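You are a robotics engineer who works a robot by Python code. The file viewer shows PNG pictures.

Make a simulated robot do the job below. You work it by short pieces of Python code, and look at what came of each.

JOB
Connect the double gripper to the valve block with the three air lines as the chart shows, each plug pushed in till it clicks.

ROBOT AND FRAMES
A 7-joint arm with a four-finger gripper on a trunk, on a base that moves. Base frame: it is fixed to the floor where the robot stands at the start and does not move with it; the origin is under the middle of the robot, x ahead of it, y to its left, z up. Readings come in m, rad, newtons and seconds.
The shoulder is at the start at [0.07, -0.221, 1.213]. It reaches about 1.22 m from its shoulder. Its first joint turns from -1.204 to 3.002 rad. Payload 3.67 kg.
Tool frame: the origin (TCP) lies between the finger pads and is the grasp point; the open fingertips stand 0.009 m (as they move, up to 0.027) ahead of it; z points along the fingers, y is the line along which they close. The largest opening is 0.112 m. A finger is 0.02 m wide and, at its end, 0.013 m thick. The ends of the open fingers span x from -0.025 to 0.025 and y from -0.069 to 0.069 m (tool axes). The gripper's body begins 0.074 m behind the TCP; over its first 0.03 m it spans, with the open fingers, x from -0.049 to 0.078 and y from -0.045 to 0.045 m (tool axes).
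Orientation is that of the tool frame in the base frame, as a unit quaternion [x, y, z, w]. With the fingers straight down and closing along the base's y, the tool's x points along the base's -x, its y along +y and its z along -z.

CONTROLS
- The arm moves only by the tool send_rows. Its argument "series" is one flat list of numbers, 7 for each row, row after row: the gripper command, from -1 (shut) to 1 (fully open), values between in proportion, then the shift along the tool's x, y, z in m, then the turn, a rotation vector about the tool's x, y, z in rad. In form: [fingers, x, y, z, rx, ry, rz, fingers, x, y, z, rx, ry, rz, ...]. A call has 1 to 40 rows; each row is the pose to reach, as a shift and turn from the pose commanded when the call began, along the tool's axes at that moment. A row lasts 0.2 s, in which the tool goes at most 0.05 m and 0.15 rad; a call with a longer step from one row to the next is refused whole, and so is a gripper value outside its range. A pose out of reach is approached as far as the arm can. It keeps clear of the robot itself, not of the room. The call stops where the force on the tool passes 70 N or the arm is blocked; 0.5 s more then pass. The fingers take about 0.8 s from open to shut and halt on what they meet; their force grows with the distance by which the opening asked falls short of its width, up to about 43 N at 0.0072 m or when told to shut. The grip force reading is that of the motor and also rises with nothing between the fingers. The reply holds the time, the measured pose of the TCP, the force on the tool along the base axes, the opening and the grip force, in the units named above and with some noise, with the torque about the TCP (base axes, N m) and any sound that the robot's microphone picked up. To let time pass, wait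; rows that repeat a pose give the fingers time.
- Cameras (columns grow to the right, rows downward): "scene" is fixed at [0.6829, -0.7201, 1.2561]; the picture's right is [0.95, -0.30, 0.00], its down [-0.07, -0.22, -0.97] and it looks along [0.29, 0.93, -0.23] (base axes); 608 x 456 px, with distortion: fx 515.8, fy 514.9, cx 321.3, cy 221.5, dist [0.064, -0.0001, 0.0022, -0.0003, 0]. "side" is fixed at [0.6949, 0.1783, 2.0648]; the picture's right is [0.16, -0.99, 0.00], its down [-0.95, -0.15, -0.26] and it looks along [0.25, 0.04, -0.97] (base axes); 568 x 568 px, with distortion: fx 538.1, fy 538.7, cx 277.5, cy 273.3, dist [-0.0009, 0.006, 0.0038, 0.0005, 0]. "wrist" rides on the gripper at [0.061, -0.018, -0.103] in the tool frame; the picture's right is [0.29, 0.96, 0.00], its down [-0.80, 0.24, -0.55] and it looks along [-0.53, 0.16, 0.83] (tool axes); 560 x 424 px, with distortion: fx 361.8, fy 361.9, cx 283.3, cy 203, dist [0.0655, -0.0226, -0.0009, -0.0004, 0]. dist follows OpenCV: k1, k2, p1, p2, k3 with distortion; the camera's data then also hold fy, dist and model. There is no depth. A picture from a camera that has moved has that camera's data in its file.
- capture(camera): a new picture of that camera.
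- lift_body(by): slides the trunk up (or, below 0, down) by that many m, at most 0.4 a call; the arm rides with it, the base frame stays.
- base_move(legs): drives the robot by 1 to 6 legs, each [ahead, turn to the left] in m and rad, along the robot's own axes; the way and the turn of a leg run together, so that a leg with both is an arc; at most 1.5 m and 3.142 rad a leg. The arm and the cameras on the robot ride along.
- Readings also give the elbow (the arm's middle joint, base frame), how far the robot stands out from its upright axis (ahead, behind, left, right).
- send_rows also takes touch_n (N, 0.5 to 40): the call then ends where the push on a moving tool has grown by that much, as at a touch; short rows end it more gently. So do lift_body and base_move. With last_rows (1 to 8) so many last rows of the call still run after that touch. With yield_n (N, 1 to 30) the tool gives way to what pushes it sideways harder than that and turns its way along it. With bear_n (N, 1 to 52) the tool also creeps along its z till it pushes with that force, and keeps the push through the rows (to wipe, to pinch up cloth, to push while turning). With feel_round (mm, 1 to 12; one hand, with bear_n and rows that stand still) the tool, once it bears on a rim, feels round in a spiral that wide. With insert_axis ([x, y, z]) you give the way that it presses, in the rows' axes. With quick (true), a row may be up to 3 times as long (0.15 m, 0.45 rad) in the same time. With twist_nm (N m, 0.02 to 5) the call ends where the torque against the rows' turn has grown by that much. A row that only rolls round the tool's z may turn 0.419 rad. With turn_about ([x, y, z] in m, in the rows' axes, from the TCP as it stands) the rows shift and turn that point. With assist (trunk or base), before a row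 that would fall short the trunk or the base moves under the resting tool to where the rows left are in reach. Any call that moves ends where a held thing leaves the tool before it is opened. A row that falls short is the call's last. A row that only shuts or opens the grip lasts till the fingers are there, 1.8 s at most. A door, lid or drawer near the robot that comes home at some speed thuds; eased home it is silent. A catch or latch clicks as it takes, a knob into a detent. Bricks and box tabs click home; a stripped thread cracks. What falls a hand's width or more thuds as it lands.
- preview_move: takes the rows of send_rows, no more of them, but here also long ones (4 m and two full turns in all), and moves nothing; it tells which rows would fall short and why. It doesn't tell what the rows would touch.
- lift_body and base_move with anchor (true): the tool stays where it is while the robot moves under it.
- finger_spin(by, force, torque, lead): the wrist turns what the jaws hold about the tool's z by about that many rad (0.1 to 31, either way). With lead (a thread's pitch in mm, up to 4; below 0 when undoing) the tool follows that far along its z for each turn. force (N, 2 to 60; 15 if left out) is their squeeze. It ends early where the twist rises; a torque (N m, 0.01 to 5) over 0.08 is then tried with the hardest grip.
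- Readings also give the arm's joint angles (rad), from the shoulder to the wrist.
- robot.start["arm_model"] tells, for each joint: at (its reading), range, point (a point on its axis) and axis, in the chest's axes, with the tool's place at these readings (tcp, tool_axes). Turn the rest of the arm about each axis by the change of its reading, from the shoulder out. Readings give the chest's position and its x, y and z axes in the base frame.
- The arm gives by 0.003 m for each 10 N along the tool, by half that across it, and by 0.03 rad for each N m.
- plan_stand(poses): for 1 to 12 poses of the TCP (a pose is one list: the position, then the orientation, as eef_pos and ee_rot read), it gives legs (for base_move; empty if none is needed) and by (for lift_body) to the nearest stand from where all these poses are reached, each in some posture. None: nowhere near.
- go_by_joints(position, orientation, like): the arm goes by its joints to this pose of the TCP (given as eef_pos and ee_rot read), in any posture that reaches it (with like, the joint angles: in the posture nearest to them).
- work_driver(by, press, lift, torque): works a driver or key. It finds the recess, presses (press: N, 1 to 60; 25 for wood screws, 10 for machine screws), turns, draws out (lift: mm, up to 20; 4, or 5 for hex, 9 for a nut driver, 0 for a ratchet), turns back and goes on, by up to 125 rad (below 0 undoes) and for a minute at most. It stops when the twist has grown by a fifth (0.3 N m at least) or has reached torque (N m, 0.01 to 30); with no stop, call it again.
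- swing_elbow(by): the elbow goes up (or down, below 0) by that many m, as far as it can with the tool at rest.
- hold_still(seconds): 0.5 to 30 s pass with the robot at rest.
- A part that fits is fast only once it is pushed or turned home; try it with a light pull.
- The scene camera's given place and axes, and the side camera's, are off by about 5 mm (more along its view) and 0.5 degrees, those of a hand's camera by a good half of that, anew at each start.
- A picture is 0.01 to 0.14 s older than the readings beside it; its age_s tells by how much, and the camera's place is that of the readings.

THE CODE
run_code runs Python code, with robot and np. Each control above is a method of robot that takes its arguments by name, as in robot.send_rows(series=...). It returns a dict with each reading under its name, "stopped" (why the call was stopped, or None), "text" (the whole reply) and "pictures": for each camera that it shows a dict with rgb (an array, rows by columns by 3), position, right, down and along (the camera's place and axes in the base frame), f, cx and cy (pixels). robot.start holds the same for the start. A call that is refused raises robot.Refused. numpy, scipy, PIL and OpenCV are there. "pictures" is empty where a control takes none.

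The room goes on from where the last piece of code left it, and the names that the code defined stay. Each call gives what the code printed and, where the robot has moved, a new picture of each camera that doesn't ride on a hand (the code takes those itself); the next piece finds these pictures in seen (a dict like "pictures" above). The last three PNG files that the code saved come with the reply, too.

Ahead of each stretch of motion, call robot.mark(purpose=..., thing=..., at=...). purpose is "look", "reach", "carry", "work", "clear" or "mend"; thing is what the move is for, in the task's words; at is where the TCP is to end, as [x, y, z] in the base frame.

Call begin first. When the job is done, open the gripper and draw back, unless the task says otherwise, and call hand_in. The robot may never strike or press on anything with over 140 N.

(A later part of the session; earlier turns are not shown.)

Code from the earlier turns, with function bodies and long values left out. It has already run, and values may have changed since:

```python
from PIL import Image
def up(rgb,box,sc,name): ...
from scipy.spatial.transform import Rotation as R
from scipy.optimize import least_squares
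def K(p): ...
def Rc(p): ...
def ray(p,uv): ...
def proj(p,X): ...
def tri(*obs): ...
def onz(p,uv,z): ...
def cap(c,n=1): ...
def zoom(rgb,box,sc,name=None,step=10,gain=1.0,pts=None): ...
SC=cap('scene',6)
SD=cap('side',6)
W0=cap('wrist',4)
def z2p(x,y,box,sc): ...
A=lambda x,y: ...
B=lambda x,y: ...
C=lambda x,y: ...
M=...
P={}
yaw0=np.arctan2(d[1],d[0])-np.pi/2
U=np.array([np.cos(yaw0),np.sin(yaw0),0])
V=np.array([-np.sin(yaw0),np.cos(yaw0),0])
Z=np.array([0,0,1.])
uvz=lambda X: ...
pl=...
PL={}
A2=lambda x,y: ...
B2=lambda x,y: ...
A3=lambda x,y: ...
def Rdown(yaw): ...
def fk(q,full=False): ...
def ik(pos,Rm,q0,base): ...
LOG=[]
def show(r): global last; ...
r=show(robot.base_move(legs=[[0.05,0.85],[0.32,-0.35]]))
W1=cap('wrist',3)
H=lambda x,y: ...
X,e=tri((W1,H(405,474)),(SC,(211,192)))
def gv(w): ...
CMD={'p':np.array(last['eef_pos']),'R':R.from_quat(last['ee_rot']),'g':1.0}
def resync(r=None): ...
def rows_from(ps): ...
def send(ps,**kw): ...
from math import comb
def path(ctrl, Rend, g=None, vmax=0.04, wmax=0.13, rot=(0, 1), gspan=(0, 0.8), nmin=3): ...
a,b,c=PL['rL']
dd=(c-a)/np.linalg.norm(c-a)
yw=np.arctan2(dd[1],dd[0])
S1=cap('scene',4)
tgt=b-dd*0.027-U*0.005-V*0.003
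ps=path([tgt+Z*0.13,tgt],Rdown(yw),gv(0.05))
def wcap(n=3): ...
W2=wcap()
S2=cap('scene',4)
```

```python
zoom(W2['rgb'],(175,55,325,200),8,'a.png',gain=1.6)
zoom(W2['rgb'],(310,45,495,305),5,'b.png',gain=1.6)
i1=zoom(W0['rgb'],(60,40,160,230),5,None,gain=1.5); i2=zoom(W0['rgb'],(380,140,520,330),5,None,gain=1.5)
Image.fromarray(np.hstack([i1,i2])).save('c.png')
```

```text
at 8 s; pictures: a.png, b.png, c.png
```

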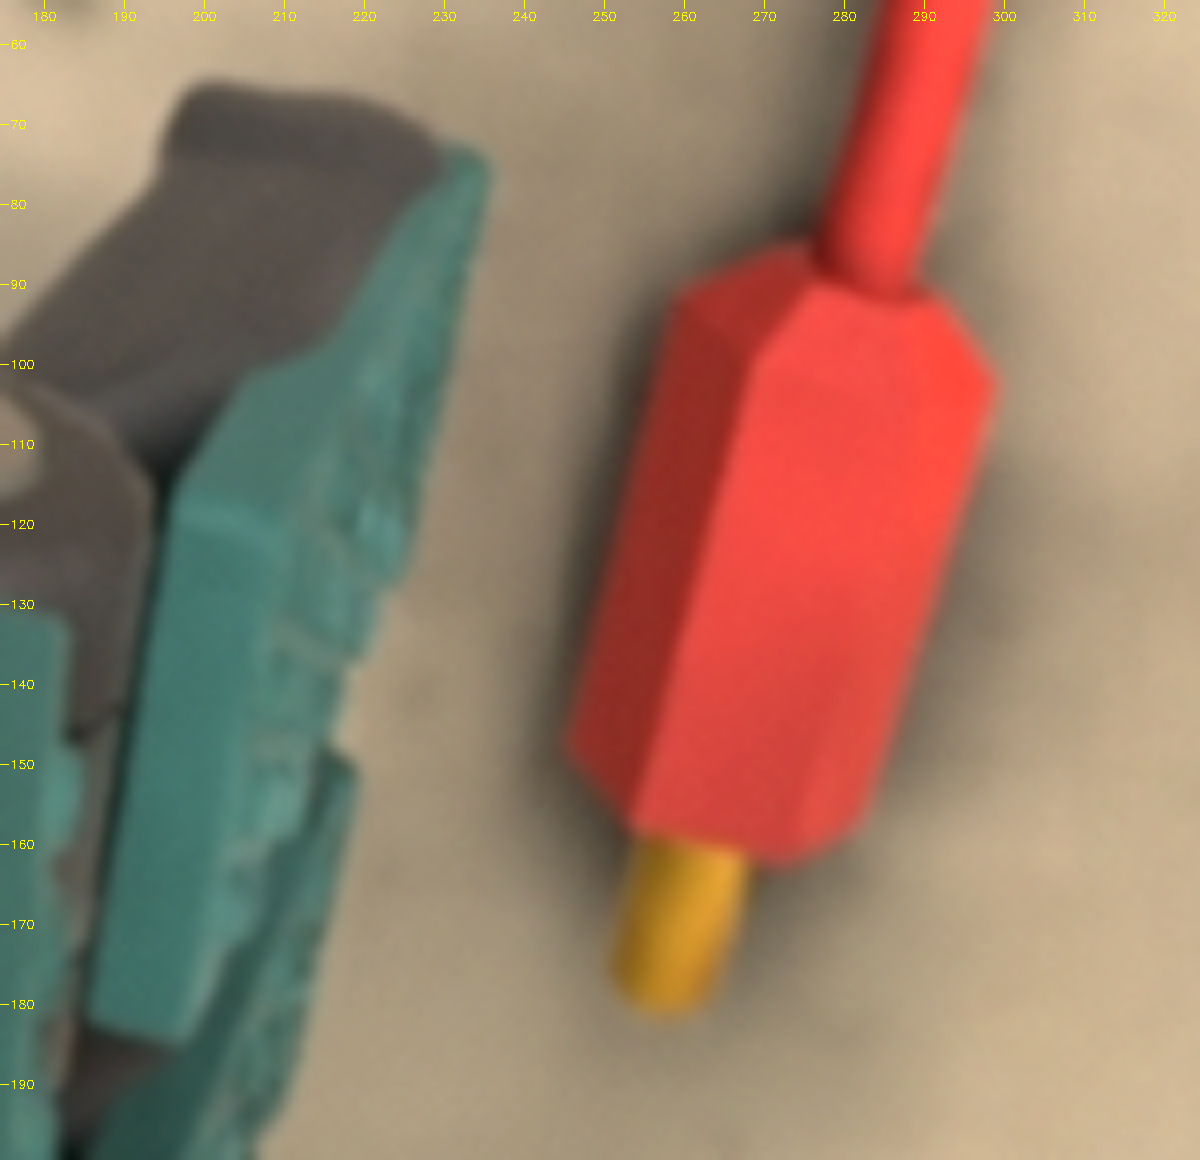

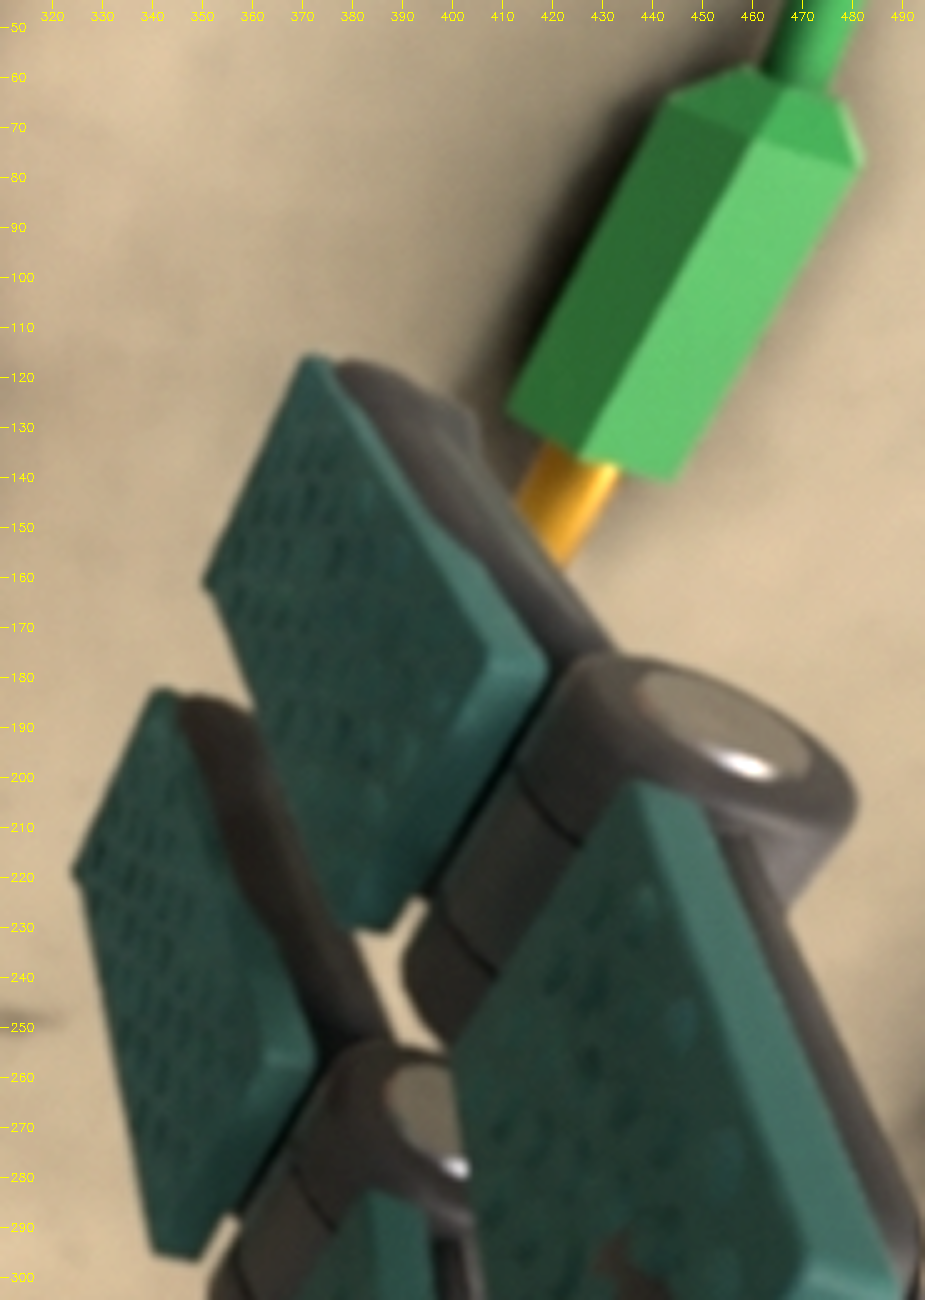

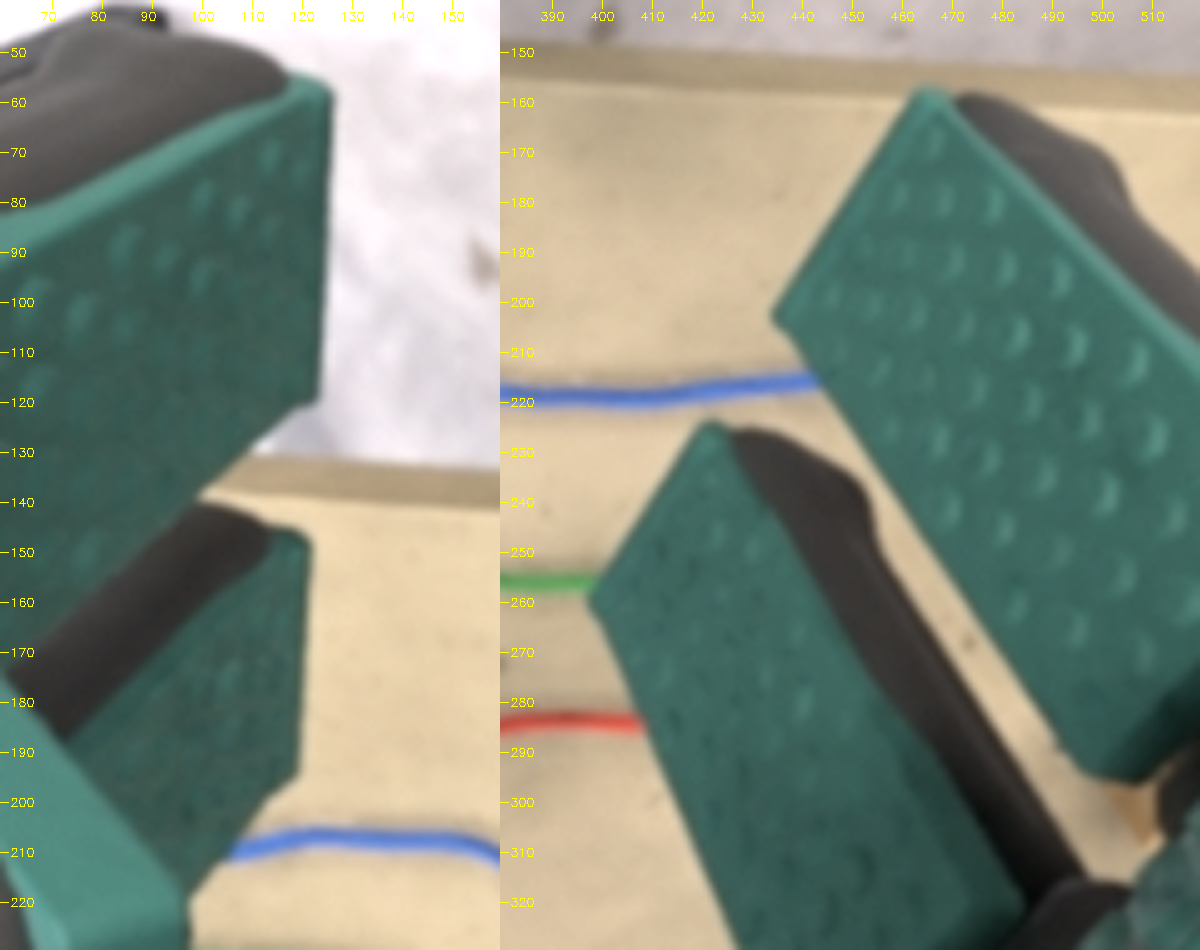

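```python
# nominal mount
CT=np.mean([R.from_quat(q).inv().apply(w['position']-np.array(p)) for w,p,q in [(W0,robot.start['eef_pos'],robot.start['ee_rot']),(W1,LOG[0]['eef_pos'],LOG[0]['ee_rot']),(W2,LOG[1]['eef_pos'],LOG[1]['ee_rot'])]],0)
RS=[R.from_quat(q).inv()*R.from_matrix(Rc(w)) for w,q in [(W0,robot.start['ee_rot']),(W1,LOG[0]['ee_rot']),(W2,LOG[1]['ee_rot'])]]
CR=R.concatenate(RS).mean(); print(CT,[np.degrees((x*CR.inv()).as_rotvec()).round(2) for x in RS])
print([R.from_quat(q).inv().apply(w['position']-np.array(p)).round(4) for w,p,q in [(W0,robot.start['eef_pos'],robot.start['ee_rot']),(W1,LOG[0]['eef_pos'],LOG[0]['ee_rot']),(W2,LOG[1]['eef_pos'],LOG[1]['ee_rot'])]])
def toolof(w):
    Rt=R.from_matrix(Rc(w))*CR.inv(); return w['position']-Rt.apply(CT),Rt
def corr(p,c):
    q=dict(p); M=Rc(p); q['position']=p['position']+M@c[:3]; M=M@R.from_rotvec(c[3:]).as_matrix(); q['right'],q['down'],q['along']=M.T; return q
for w in (W0,W1,W2): w['cam']='w'
SC['cam']='sc';SD['cam']='sd'
PAR={'w':np.zeros(6),'sc':np.zeros(6),'sd':np.zeros(6),'pad':np.array([.025,.005,0,.009,.025]),'shape':np.array([.01,.03,.016]),'zp':np.array([.855])}
PRI={'w':(np.zeros(6),np.r_[[.002]*3,[.004]*3]),'sc':(np.zeros(6),np.r_[.004,.004,.007,[.007]*3]),'sd':(np.zeros(6),np.r_[.004,.004,.007,[.007]*3]),
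     'pad':(PAR['pad'].copy(),np.array([.0007,.001,.0007,.0007,.004]))}
OBS=[]
def padpt(w,sx,io,sy,op,zi):
    tp,tR=toolof(w)
    return lambda Q:tp+tR.apply([sx*Q['pad'][io],sy*(op/2+Q['pad'][2]),Q['pad'][zi]])
I1=lambda x,y:z2p(x,y,(60,40),5); I2=lambda x,y:z2p(x-500,y,(380,140),5); Ia=lambda x,y:z2p(x,y,(175,55),8); Ib=lambda x,y:z2p(x,y,(310,45),5)
ids=[(1,0),(1,1),(-1,1),(-1,0)]
for (sx,io),uv in zip(ids,[(334,92),(320,401),(313,541),(299,776)]): OBS.append((W0,padpt(W0,sx,io,-1,.1119,3),I1(*uv),1.,'padL'))
for (sx,io),uv in zip(ids,[(919,89),(770,316),(705,423),(586,600)]): OBS.append((W0,padpt(W0,sx,io,1,.1119,3),I2(*uv),1.,'padR'))
for (sx,io),uv in zip([ids[0],ids[2]],[(491,160),(359,768)]): OBS.append((W2,padpt(W2,sx,io,-1,.0503,4),Ia(*uv),1.,'padL2'))
for (sx,io),uv in zip(ids,[(303,355),(201,582),(155,689),(71,873)]): OBS.append((W2,padpt(W2,sx,io,1,.0503,4),Ib(*uv),1.,'padR2'))
for k,(a,b,c) in PL.items(): PAR[k]=np.array([b[0],b[1],np.arctan2(*(c-a)[[1,0]])])
def plugpt(k,s,ang=None):
    # s: 'f' front,'b' back,'t' tip, 'm' middle ; ang: 0 = picture-left corner (plug's right), 60,120 top, 180
    def f(Q):
        x,y,yw=Q[k]; d=np.array([np.cos(yw),np.sin(yw),0]); l=np.array([-d[1],d[0],0]); r,L,pin=Q['shape']
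        X=np.array([x,y,Q['zp'][0]])+d*{'f':0,'b':-L,'t':pin,'m':-L/2-.0012,'tc':pin-.003}[s]
        if ang is not None: X=X+r*(-l*np.cos(np.radians(ang))+Z*np.sin(np.radians(ang)))
        return X
    return f
for s,ang,uv in [('f',0,(565,745)),('f',60,(634,828)),('f',120,(790,870)),('f',180,(860,828)),('b',0,(675,298)),('b',60,(757,366)),('b',180,(999,381))]: OBS.append((W2,plugpt('rL',s,ang),Ia(*uv),.6,'r'))
for s,ang,uv in [('f',0,(505,411)),('f',60,(580,458)),('f',120,(673,484)),('b',0,(668,97)),('b',60,(756,138)),('b',120,(859,167))]: OBS.append((W2,plugpt('gL',s,ang),Ib(*uv),.6,'g'))
OBS.append((W2,plugpt('rL','t'),Ia(655,1008),1.,'rt')); OBS.append((W2,plugpt('bL','tc'),H(1014,578),1.,'bt'))
for k,uv in [('bL',H(479,142)),('gL',H(315,203)),('rL',H(315,307))]: OBS.append((W1,plugpt(k,'t'),uv,1.,'w1'+k))
for k in pl:
    OBS.append((SD,plugpt(k,'t'),pl[k][2],.5,'sdt'+k)); OBS.append((SD,plugpt(k,'m'),(np.array(pl[k][0])+pl[k][1])/2,.5,'sdm'+k))
Sa=lambda x,y:z2p(x,y,(140,225),10); Sb=lambda x,y:z2p(x,y,(300,345),9)
for k,uv in [('bL',Sa(227,306)),('gL',Sa(700,321)),('rL',Sa(933,248)),('bR',Sb(218,306)),('gR',Sb(753,446)),('rR',Sb(1002,220))]: OBS.append((SC,plugpt(k,'m'),uv,.5,'scm'+k))
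for k,uv in [('bR',Sb(320,381)),('gR',Sb(870,535)),('rR',Sb(1118,296))]: OBS.append((SC,plugpt(k,'tc'),uv,.5,'sct'+k))
PAR['ports']=np.array([P['v2'][0],P['v2'][1],.925,yaw0,.058,-.4014,0,0])
def portpt(k):
    i={'v1':1,'v2':0,'v3':-1,'open':1,'close':0,'blow':-1}[k]
    def f(Q):
        x,y,z,yw,sp,off,du,dz=Q['ports']; u=np.array([np.cos(yw),np.sin(yw),0]); v=np.array([-u[1],u[0],0])
        X=np.array([x,y,z])+v*sp*i
        return X if k[0]=='v' else X+v*off+u*du+Z*dz
    return f
PN=['v1','v2','v3','open','close','blow']
for k in PN: OBS.append((SC,portpt(k),M[k][0],.3,'sc'+k)); OBS.append((SD,portpt(k),M[k][1],.3,'sd'+k))
for k in ['vscrewFR','vscrewBR','gscrewFL']:
    PAR[k]=P[k].copy(); OBS.append((SC,(lambda Q,k=k:Q[k]),M[k][0],.6,k)); OBS.append((SD,(lambda Q,k=k:Q[k]),M[k][1],.6,k))
# fingertips in the scene camera
OBS.append((SC,padpt(W1,-1,0,1,.1119,3),z2p(463,872,(55,0),9),.6,'f1'));
OBS.append((SC,padpt(W2,1,0,1,.0503,4),z2p(363,799,(180,140),8),.6,'f2'));OBS.append((SC,padpt(W2,-1,0,-1,.0503,4),z2p(465,750,(180,140),8),.8,'f3'))
def BA(verbose=True):
    keys=list(PAR); n=np.cumsum([0]+[len(PAR[k]) for k in keys])
    un=lambda x:{k:x[n[i]:n[i+1]] for i,k in enumerate(keys)}
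    def f(x):
        Q=un(x); cc={}; out=[]
        for p,fn,uv,s,nm in OBS:
            if id(p) not in cc: cc[id(p)]=corr(p,Q[p['cam']])
            out.append((proj(cc[id(p)],fn(Q))[0]-uv)/s)
        for k,(m,s) in PRI.items(): out.append((Q[k]-m)/s)
        return np.concatenate(out)
    s=least_squares(f,np.concatenate([PAR[k] for k in keys]),x_scale=.001,loss='soft_l1',f_scale=2)
    PAR.update(un(s.x)); sd=un(np.sqrt(np.diag(np.linalg.pinv(s.jac.T@s.jac))))
    if verbose:
        for k in keys: print(k,PAR[k].round(4),'+-',sd[k].round(4))
    print('rms',np.sqrt(np.mean(s.fun**2)),[(o[4],s.fun[2*i:2*i+2].round(1)) for i,o in enumerate(OBS) if np.abs(s.fun[2*i:2*i+2]).max()>1.5])
np.set_printoptions(suppress=True,linewidth=160)
BA()
print(toolof(W2)[1].inv().apply(plugpt('rL','f')(PAR)-toolof(W2)[0]))
```

```text
[ 0.0612418  -0.01746896 -0.104236  ] [array([ 0.01,  0.07, -0.13]), array([-0.11, -0.1 ,  0.01]), array([0.1 , 0.04, 0.12])]
[array([ 0.0613, -0.017 , -0.1043]), array([ 0.0621, -0.0174, -0.1045]), array([ 0.0604, -0.018 , -0.1039])]
w [-0.0015 -0.0007 -0.001  -0.0039 -0.0031 -0.0001] +- [0.0003 0.0005 0.0008 0.0022 0.002  0.0017]
sc [ 0.0007  0.0013 -0.0005 -0.0024  0.0022 -0.0027] +- [0.0032 0.0022 0.0037 0.002  0.0024 0.0025]
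sd [ 0.0015 -0.     -0.001   0.      0.005  -0.0032] +- [0.0035 0.0035 0.0033 0.003  0.0027 0.0025]
pad [0.0248 0.0052 0.0004 0.009  0.026 ] +- [0.0002 0.0002 0.0003 0.0006 0.0008]
shape [0.0099 0.0303 0.0158] +- [0.0001 0.0002 0.0004]
zp [0.8573] +- [0.0011]
rR [ 1.0345 -0.0951 -1.3437] +- [0.002  0.0023 0.0345]
gR [ 0.9661 -0.1454 -1.3453] +- [0.002  0.0024 0.0318]
bR [ 0.9007 -0.0821 -1.2843] +- [0.0018 0.0022 0.0317]
rL [0.8612 0.6594 1.7954] +- [0.0003 0.0004 0.0067]
gL [0.7942 0.6097 1.7964] +- [0.0006 0.0004 0.0073]
bL [0.6778 0.6593 1.846 ] +- [0.0009 0.0008 0.0366]
ports [ 1.0593  0.3552  0.9234  0.2283  0.0578 -0.4014 -0.0007  0.0002] +- [0.0011 0.0013 0.0014 0.0054 0.0003 0.0013 0.002  0.0007]
vscrewFR [1.1047 0.2662 0.8624] +- [0.0017 0.0021 0.0021]
vscrewBR [1.224  0.2938 0.8633] +- [0.002  0.0022 0.0023]
gscrewFL [1.1517 0.0632 0.8627] +- [0.0021 0.0023 0.0019]
rms 0.3846073710361869 [('rt', array([ 0.5, -2.1]))]
[-0.02094886 -0.0051282   0.06666242]
at 8 s; pictures: none, as the robot has not moved
```

```python
print([robot.capture(camera='wrist')['pictures']['wrist']['position'] for i in range(3)])
def best(w):
    p,Rr=toolof(w); return (p+w['tp'])/2,R.concatenate([Rr,w['tR']]).mean()
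def sync(w,k=0.7):
    p,Rr=best(w); CMD['p']=CMD['p']+k*(p-CMD['p']); CMD['R']=R.from_rotvec(k*(Rr*CMD['R'].inv()).as_rotvec())*CMD['R']
def wcap(n=3):
    p=cap('wrist',n); p['tp']=np.array(last['eef_pos']); p['tR']=R.from_quat(last['ee_rot']); p['cam']='w'; p['op']=last['opening']; return p
print(toolof(W2)[0],W2['tp'],CMD['p'])
sync(W2)
OFF=0.0285
x,y,yw=PAR['rL']; dd=np.array([np.cos(yw),np.sin(yw),0]); tgt=np.array([x,y,0.8785])-dd*OFF
robot.mark(purpose='reach',thing='red air line, valve-end plug',at=[float(x) for x in tgt])
send(path([tgt+Z*0.02,tgt],Rdown(yw),gv(0.036),vmax=0.012),touch_n=4)
W3=wcap()
def hexpts(F,d,up,roll=0,r=.01,L=.030,pin=.0155):
    l=np.cross(up,d); l/=np.linalg.norm(l); up=np.cross(d,l)
    ring=[r*(-l*np.cos(a+roll)+up*np.sin(a+roll)) for a in np.radians([0,60,120,180])]
    return np.array([F+q for q in ring]+[F-d*L+q for q in ring]+[F+d*pin])
zoom(W3['rgb'],(150,50,450,320),4,'a.png',step=20,gain=1.6,pts=proj(corr(W3,PAR['w']),hexpts(plugpt('rL','f')(PAR),dd,Z)))
print(toolof(W3)[0],W3['tp'],CMD['p'])
```

```text
[array([0.8909, 0.581 , 1.0278]), array([0.8909, 0.581 , 1.0278]), array([0.8909, 0.581 , 1.0278])]
[0.8607243  0.63760881 0.92384935] [0.8601 0.6366 0.9243] [0.86240989 0.63830354 0.925     ]
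t 10.6 pos [0.8678, 0.6296, 0.8786] uvz [0.9875 0.4175 0.8786] ypr [102.5   -0.07  -0.09] Fuvz [-0.4 -0.2  0. ] T [0.   0.02 0.02] open 0.035 gf 0.1 stopped None
    joint angles: [2.054, 0.115, 0.695, 1.73, -1.045, -0.782, -0.089]
    joints allow a turn about the tool's z of: [2.967, -2.967]
    err mm [-0.2 -2.   0.1] deg [ 0.09 -0.07 -0.36]
[0.8681505  0.63071964 0.88045977] [0.8678 0.6296 0.8786] [0.86751738 0.63161637 0.8785    ]
at 11 s; pictures: scene, side, a.png
```

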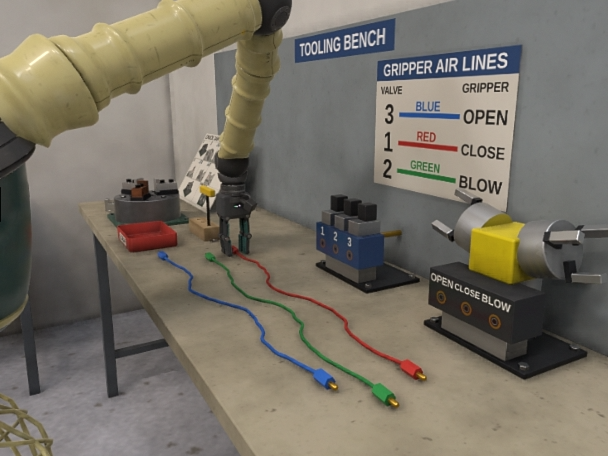

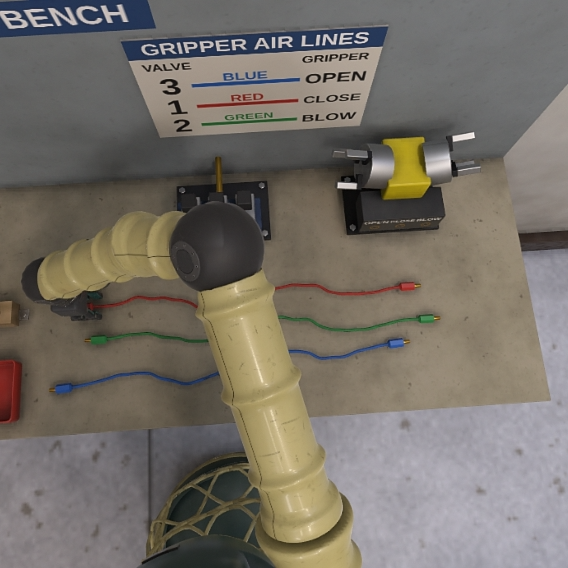

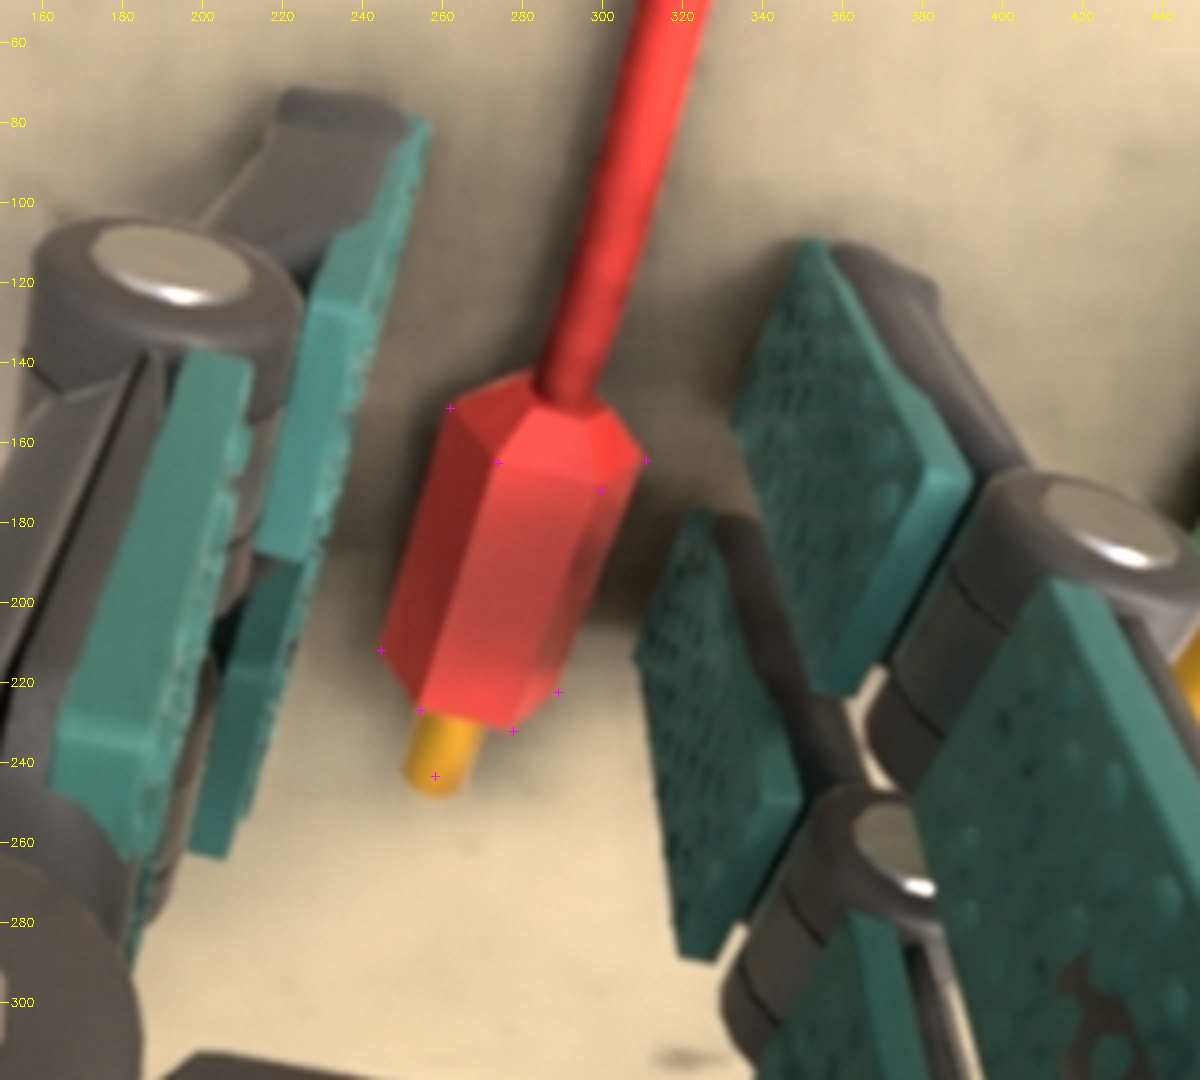

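```python
def tcam(w):
    q=dict(w); q['position']=CT.copy(); q['right'],q['down'],q['along']=CR.as_matrix().T; return corr(q,PAR['w'])
def plugT(x):  # x: front centre (tool), yaw, pitch, roll
    d=R.from_euler('zy',[x[3],x[4]]).apply([-1,0,0]); return hexpts(np.array(x[:3]),d,np.array([0,0,-1.]),x[5]),d
def fitT(w,obs,x0=(-.0285,0,.021,0,0,0),pw=(0,0,0,0,100,30)):
    c=tcam(w); idx=list(obs); uv=np.array([obs[i] for i in idx])
    s=least_squares(lambda x:np.r_[(proj(c,plugT(x)[0][idx])-uv).ravel(),(x-x0)*np.array(pw)],x0,x_scale=.001)
    print('fit',s.x[:3].round(4),np.degrees(s.x[3:]).round(1),'rms',np.sqrt(np.mean(s.fun**2)).round(2)); return s.x
J=lambda x,y:z2p(x,y,(150,50),4)
o3={0:J(378,649),1:J(419,710),2:J(513,731),3:J(557,692),4:J(450,405),5:J(498,458),6:J(601,485),7:J(645,456)}
xT=fitT(W3,o3)
for i,uv in o3.items(): OBS.append((W3,plugpt('rL','fb'[i//4],60*(i%4)),uv,1.,'r3'))
PAR['pad']=np.r_[PAR['pad'],.027]; PRI['pad']=(np.r_[PRI['pad'][0],.0268],np.r_[PRI['pad'][1],.0006])
for (sx,io),uv in zip([ids[0],ids[2],ids[3]],[(805,238),(697,508),(632,657)]): OBS.append((W3,padpt(W3,sx,io,1,.035,5),J(*uv),1.,'padR3'))
OBS.append((W3,padpt(W3,1,0,-1,.035,5),J(432,122),1.,'padL3'))
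BA(); xT=fitT(W3,o3)
```

```text
fit [-0.0286  0.0002  0.0221] [-0.2 -0.1  0.2] rms 0.17
w [-0.0014 -0.0006 -0.0011 -0.0036 -0.0032 -0.0005] +- [0.0003 0.0004 0.0007 0.0018 0.0018 0.0016]
sc [ 0.0007  0.0013 -0.0006 -0.0024  0.0022 -0.0027] +- [0.0032 0.0022 0.0036 0.002  0.0024 0.0024]
sd [ 0.0015 -0.     -0.0011  0.0001  0.005  -0.0032] +- [0.0035 0.0035 0.0032 0.003  0.0027 0.0025]
pad [0.0249 0.0051 0.0004 0.0089 0.026  0.0268] +- [0.0002 0.0002 0.0002 0.0005 0.0006 0.0005]
shape [0.0099 0.0304 0.0157] +- [0.0001 0.0002 0.0004]
zp [0.8573] +- [0.0009]
rR [ 1.0346 -0.0952 -1.3433] +- [0.002  0.0022 0.0345]
gR [ 0.9661 -0.1454 -1.345 ] +- [0.002  0.0022 0.0318]
bR [ 0.9007 -0.0822 -1.2841] +- [0.0018 0.0021 0.0317]
rL [0.8612 0.6594 1.7961] +- [0.0002 0.0004 0.0054]
gL [0.7942 0.6097 1.7965] +- [0.0004 0.0003 0.0072]
bL [0.6778 0.6593 1.8464] +- [0.0008 0.0007 0.0359]
ports [ 1.0593  0.3552  0.9235  0.2283  0.0578 -0.4014 -0.0007  0.0002] +- [0.0011 0.0013 0.0012 0.0054 0.0003 0.0012 0.002  0.0007]
vscrewFR [1.1047 0.2662 0.8624] +- [0.0017 0.002  0.002 ]
vscrewBR [1.2241 0.2937 0.8633] +- [0.002  0.0022 0.0022]
gscrewFL [1.1517 0.0632 0.8627] +- [0.0021 0.0023 0.0018]
rms 0.38179495598002344 [('rt', array([ 0.5, -2.2]))]
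fit [-0.0285  0.0002  0.0219] [-0.2 -0.1  0.2] rms 0.17
at 11 s; pictures: none, as the robot has not moved
```

```python
tgt=CMD['p']-Z*0.0015
robot.mark(purpose='reach',thing='red air line, valve-end plug',at=[float(x) for x in tgt])
send([(gv(.027),tgt,CMD['R']),(gv(.02),tgt,CMD['R']),(-1,tgt,CMD['R'])])
W4=wcap()
zoom(W4['rgb'],(150,50,450,320),4,'a.png',step=20,gain=1.6,pts=proj(tcam(W4),plugT([-.0285,0,.0204,0,0,0])[0]))
```

```text
t 11.6 pos [0.8667, 0.6314, 0.8772] uvz [0.9868 0.4195 0.8772] ypr [102.5   -0.07  -0.09] Fuvz [-0.6  0.4  0. ] T [-0.01  0.   -0.03] open 0.0196 gf 42.8 stopped None
    mean force: [-0.2, -0.46, 0.25]
    joint angles: [2.053, 0.113, 0.693, 1.73, -1.047, -0.778, -0.087]
    joints allow a turn about the tool's z of: [2.967, -2.967]
    err mm [-0.8 -0.   0.2] deg [ 0.09 -0.07 -0.36]
at 12 s; pictures: scene, side, a.png
```

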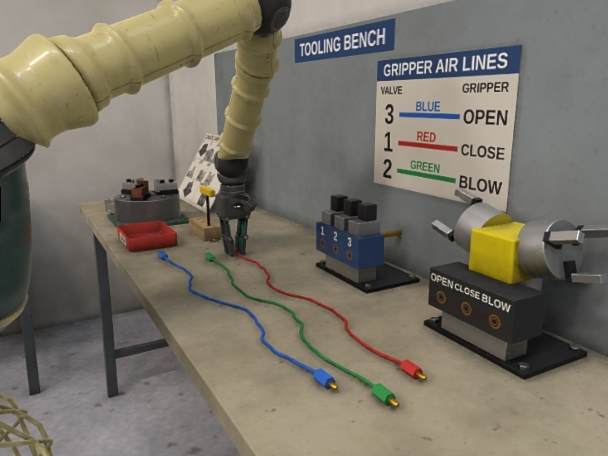

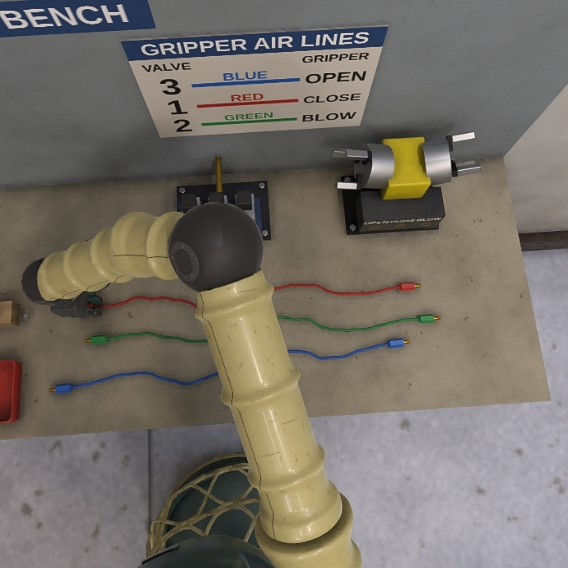

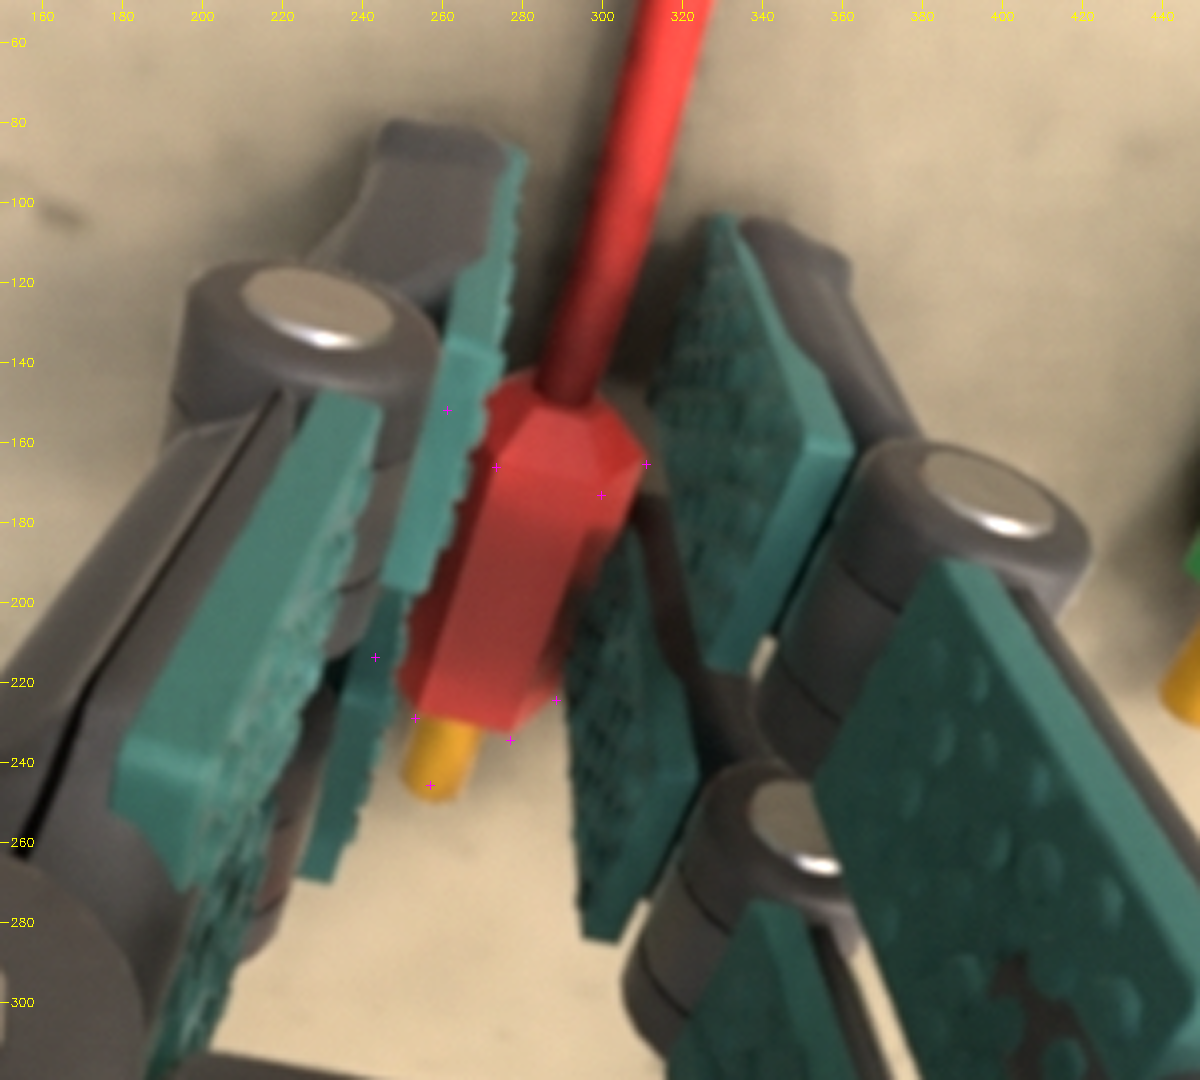

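```python
def pre(k,gap=0.014,zt=0.0215,off=0.0285): return portpt(k)(PAR)-U*(off+0.0157+gap)+Z*zt
tgt=pre('v1')
ps=path([CMD['p']+Z*0.10,tgt-U*0.07+Z*0.02,tgt],Rdown(yaw0),-1,vmax=0.032,rot=(0.08,0.92))
print(len(ps),robot.preview_move(series=rows_from(ps))['text'])
robot.mark(purpose='carry',thing='red plug to valve port 1',at=[float(x) for x in tgt])
send(ps)
W5=wcap(); print(toolof(W5)[0],W5['tp'],CMD['p'])
zoom(W5['rgb'],(0,0,560,424),2,'b.png',step=50,gain=1.3,pts=proj(corr(W5,PAR['w']),[portpt(k)(PAR) for k in PN[:3]]))
zoom(W5['rgb'],(190,130,340,310),7,'a.png',step=20,gain=1.6)
```

```text
20 every row is in reach
t 16.0 pos [0.9891, 0.3986, 0.9461] uvz [1.0535 0.1651 0.9461] ypr [13.1  -0.1  -0.13] Fuvz [0.  0.1 0.7] T [ 0.01 -0.02 -0.07] open 0.0196 gf 43.1 stopped None
    joint angles: [2.37, 0.293, 0.258, 1.932, -0.735, -0.604, 0.934]
    joints allow a turn about the tool's z of: [3.142, -4.189]
    err mm [-0.4  0.3  1.1] deg [-0.1  -0.13  0.05]
[0.98913782 0.39728103 0.94646376] [0.9891 0.3986 0.9461] [0.98954807 0.39835594 0.94498073]
at 16 s; pictures: scene, side, b.png, a.png
```

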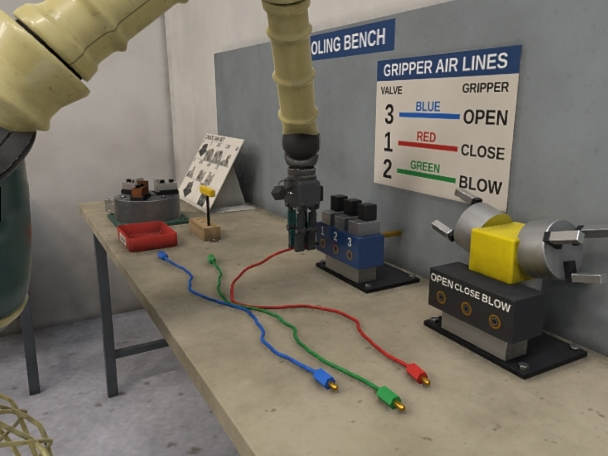

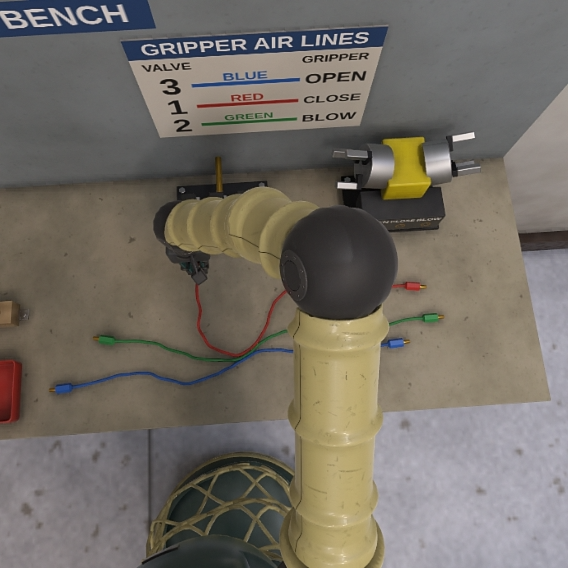

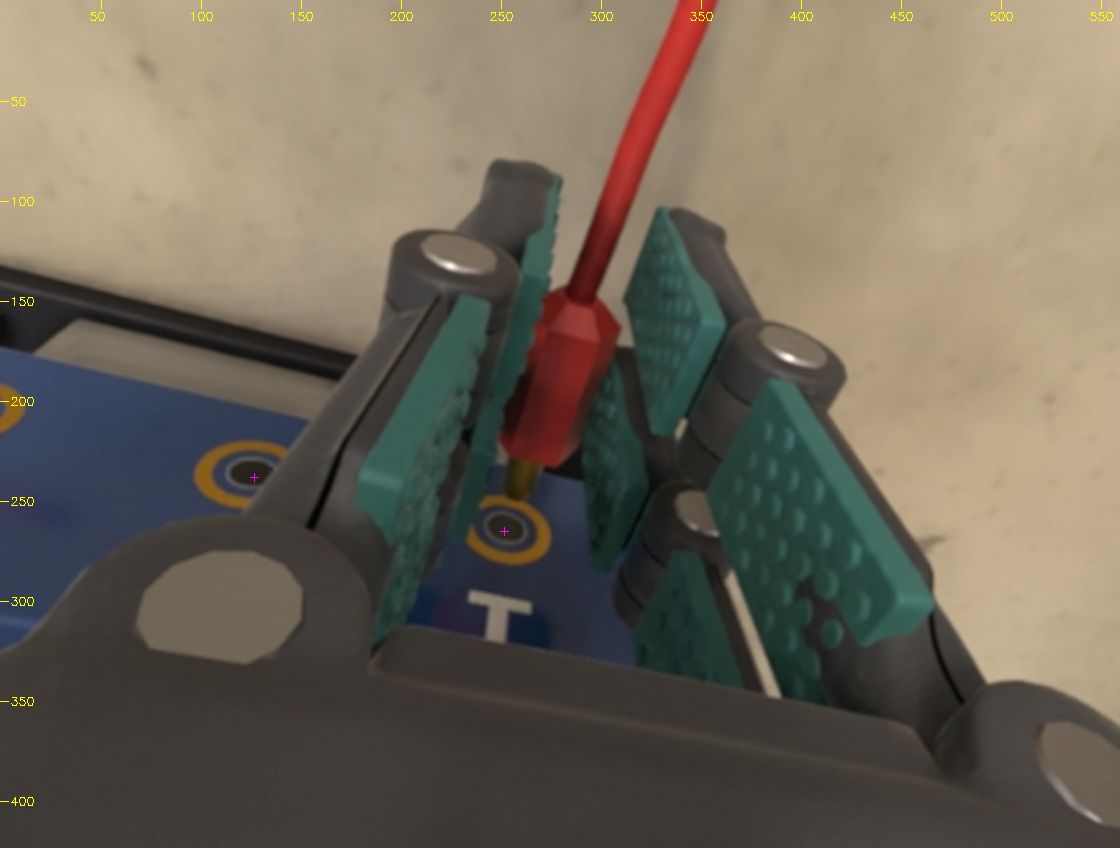

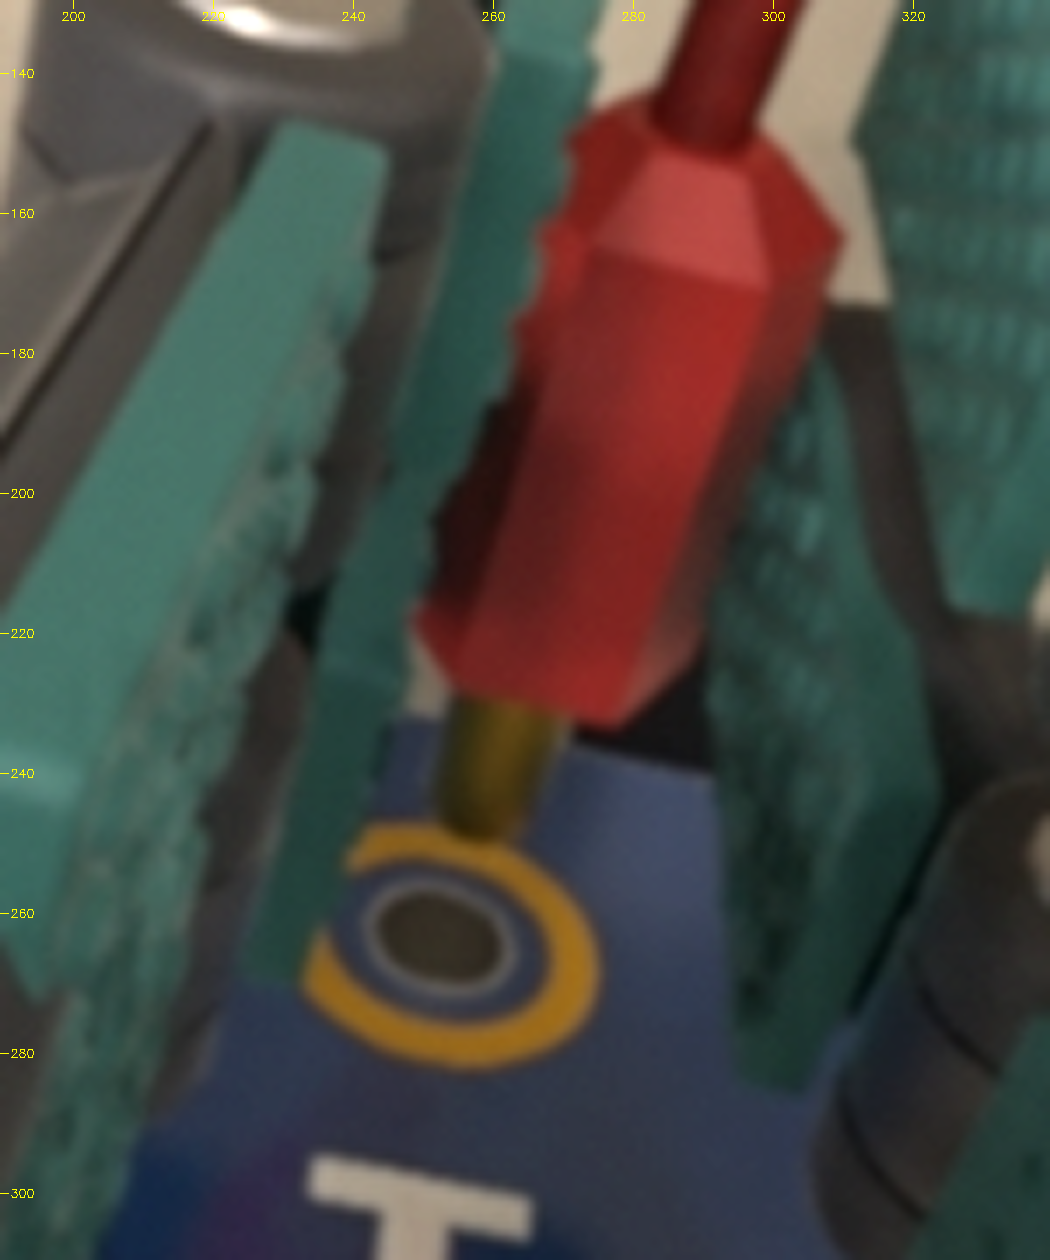

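```python
from scipy.ndimage import map_coordinates, gaussian_filter
def ringfit(w,cs,radii=(.0115,.0085),free_r=False,name='a.png',iters=3,free_yaw=False):
    c=corr(w,PAR['w']); im=w['rgb'].astype(float); o=gaussian_filter(im[...,0]-im[...,2],.5); gr=gaussian_filter(im[...,1]-im[...,0],.5)
    x=np.r_[0,0,0,radii,0]; cs=np.array(cs); c0=cs[0]
    def pt(x,ci,r,a):
        Rz=R.from_euler('z',x[5]); return c0+x[:3]+Rz.apply(cs[ci]-c0+np.reshape(r,(-1,1))*(np.outer(np.cos(a),V)+np.outer(np.sin(a),Z)))
    for it in range(iters):
        E=[]
        for ci in range(len(cs)):
            for a in np.radians(np.arange(0,360,6)):
                rs=np.linspace(x[4]-.003,x[3]+.0035,60); uv=proj(c,pt(x,ci,rs,np.full(60,a)))
                if uv.min()<1 or uv[:,0].max()>558 or uv[:,1].max()>422: continue
                v=map_coordinates(o,uv[:,::-1].T,order=1); m=v.argmax()
                if v[m]<45 or m<8 or m>52: continue
                for j,(seg,st) in enumerate([(v[m:],1),(v[:m+1][::-1],-1)]):
                    if seg.min()>12: continue
                    th=(v[m]+seg.min())/2; k=np.argmax(seg<th); fr=k-1+(seg[k-1]-th)/(seg[k-1]-seg[k]); t=m+st*fr
                    E.append((ci,j,np.interp(t,range(60),uv[:,0]),np.interp(t,range(60),uv[:,1])))
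        E=np.array(E); ci=E[:,0].astype(int); j=E[:,1].astype(int); D=np.array([ray(c,q)[1] for q in E[:,2:]]); O=c['position']
        def f(y):
            Rz=R.from_euler('z',y[5]); n=Rz.apply(U); cc=c0+y[:3]+Rz.apply(cs[ci]-c0); X=O+D*(((cc-O)@n)/(D@n))[:,None]
            return np.r_[(np.linalg.norm(X-cc,axis=1)-y[3+j])/.0002,(y[3:5]-radii)/(.01 if free_r else .00001),y[5]/(.02 if free_yaw else .0005)]
        s=least_squares(f,x,x_scale=.001,loss='cauchy'); x=s.x
    print('n',len(E),'shift uvz',uvz(x[:3]).round(4),'r',x[3:5].round(5),'yaw',np.degrees(x[5]).round(2),'med',np.median(abs(s.fun)).round(2))
    if name: zoom(w['rgb'],(0,130,420,330),3,name,step=20,gain=1.4,pts=E[:,2:])
    X=c0+x[:3]; tp,tR=toolof(w); print('port',X.round(4),uvz(X).round(4),'in tool',tR.inv().apply(X-tp).round(4)); return X,x
X,x=ringfit(W5,[portpt('v1')(PAR)-V*.058*i for i in range(3)],free_r=True)
X2,x2=ringfit(W5,[portpt('v1')(PAR)-V*.058*i for i in range(3)],free_r=True,free_yaw=True)
Kk=lambda x,y:z2p(x,y,(190,130),7)
xT=fitT(W5,{1:Kk(450,692),2:Kk(618,730),5:Kk(592,246),6:Kk(769,292),7:Kk(846,238)})
S5=cap('scene',6); tp,tR=best(W5)
zoom(S5['rgb'],(275,205,365,270),14,'b.png',gain=1.6,pts=proj(corr(S5,PAR['sc']),[X,tp+tR.apply(plugT(xT)[0][-1]),tp+tR.apply([-.025,-.0105,.0266]),tp+tR.apply([.025,-.0105,.0266])]))
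```

```text
n 166 shift uvz [-0.0018 -0.0001  0.0009] r [0.01116 0.0078 ] yaw -0.15 med 0.26
port [1.0445 0.411  0.9244] [1.1103 0.1646 0.9244] in tool [-0.057   0.0008  0.0222]
n 166 shift uvz [-0.0018 -0.0001  0.0009] r [0.01116 0.0078 ] yaw -0.16 med 0.27
port [1.0445 0.411  0.9244] [1.1103 0.1646 0.9244] in tool [-0.057   0.0008  0.0222]
fit [-0.0277 -0.0001  0.02  ] [-0.6 -0.1  0.8] rms 0.31
at 16 s; pictures: a.png, b.png
```

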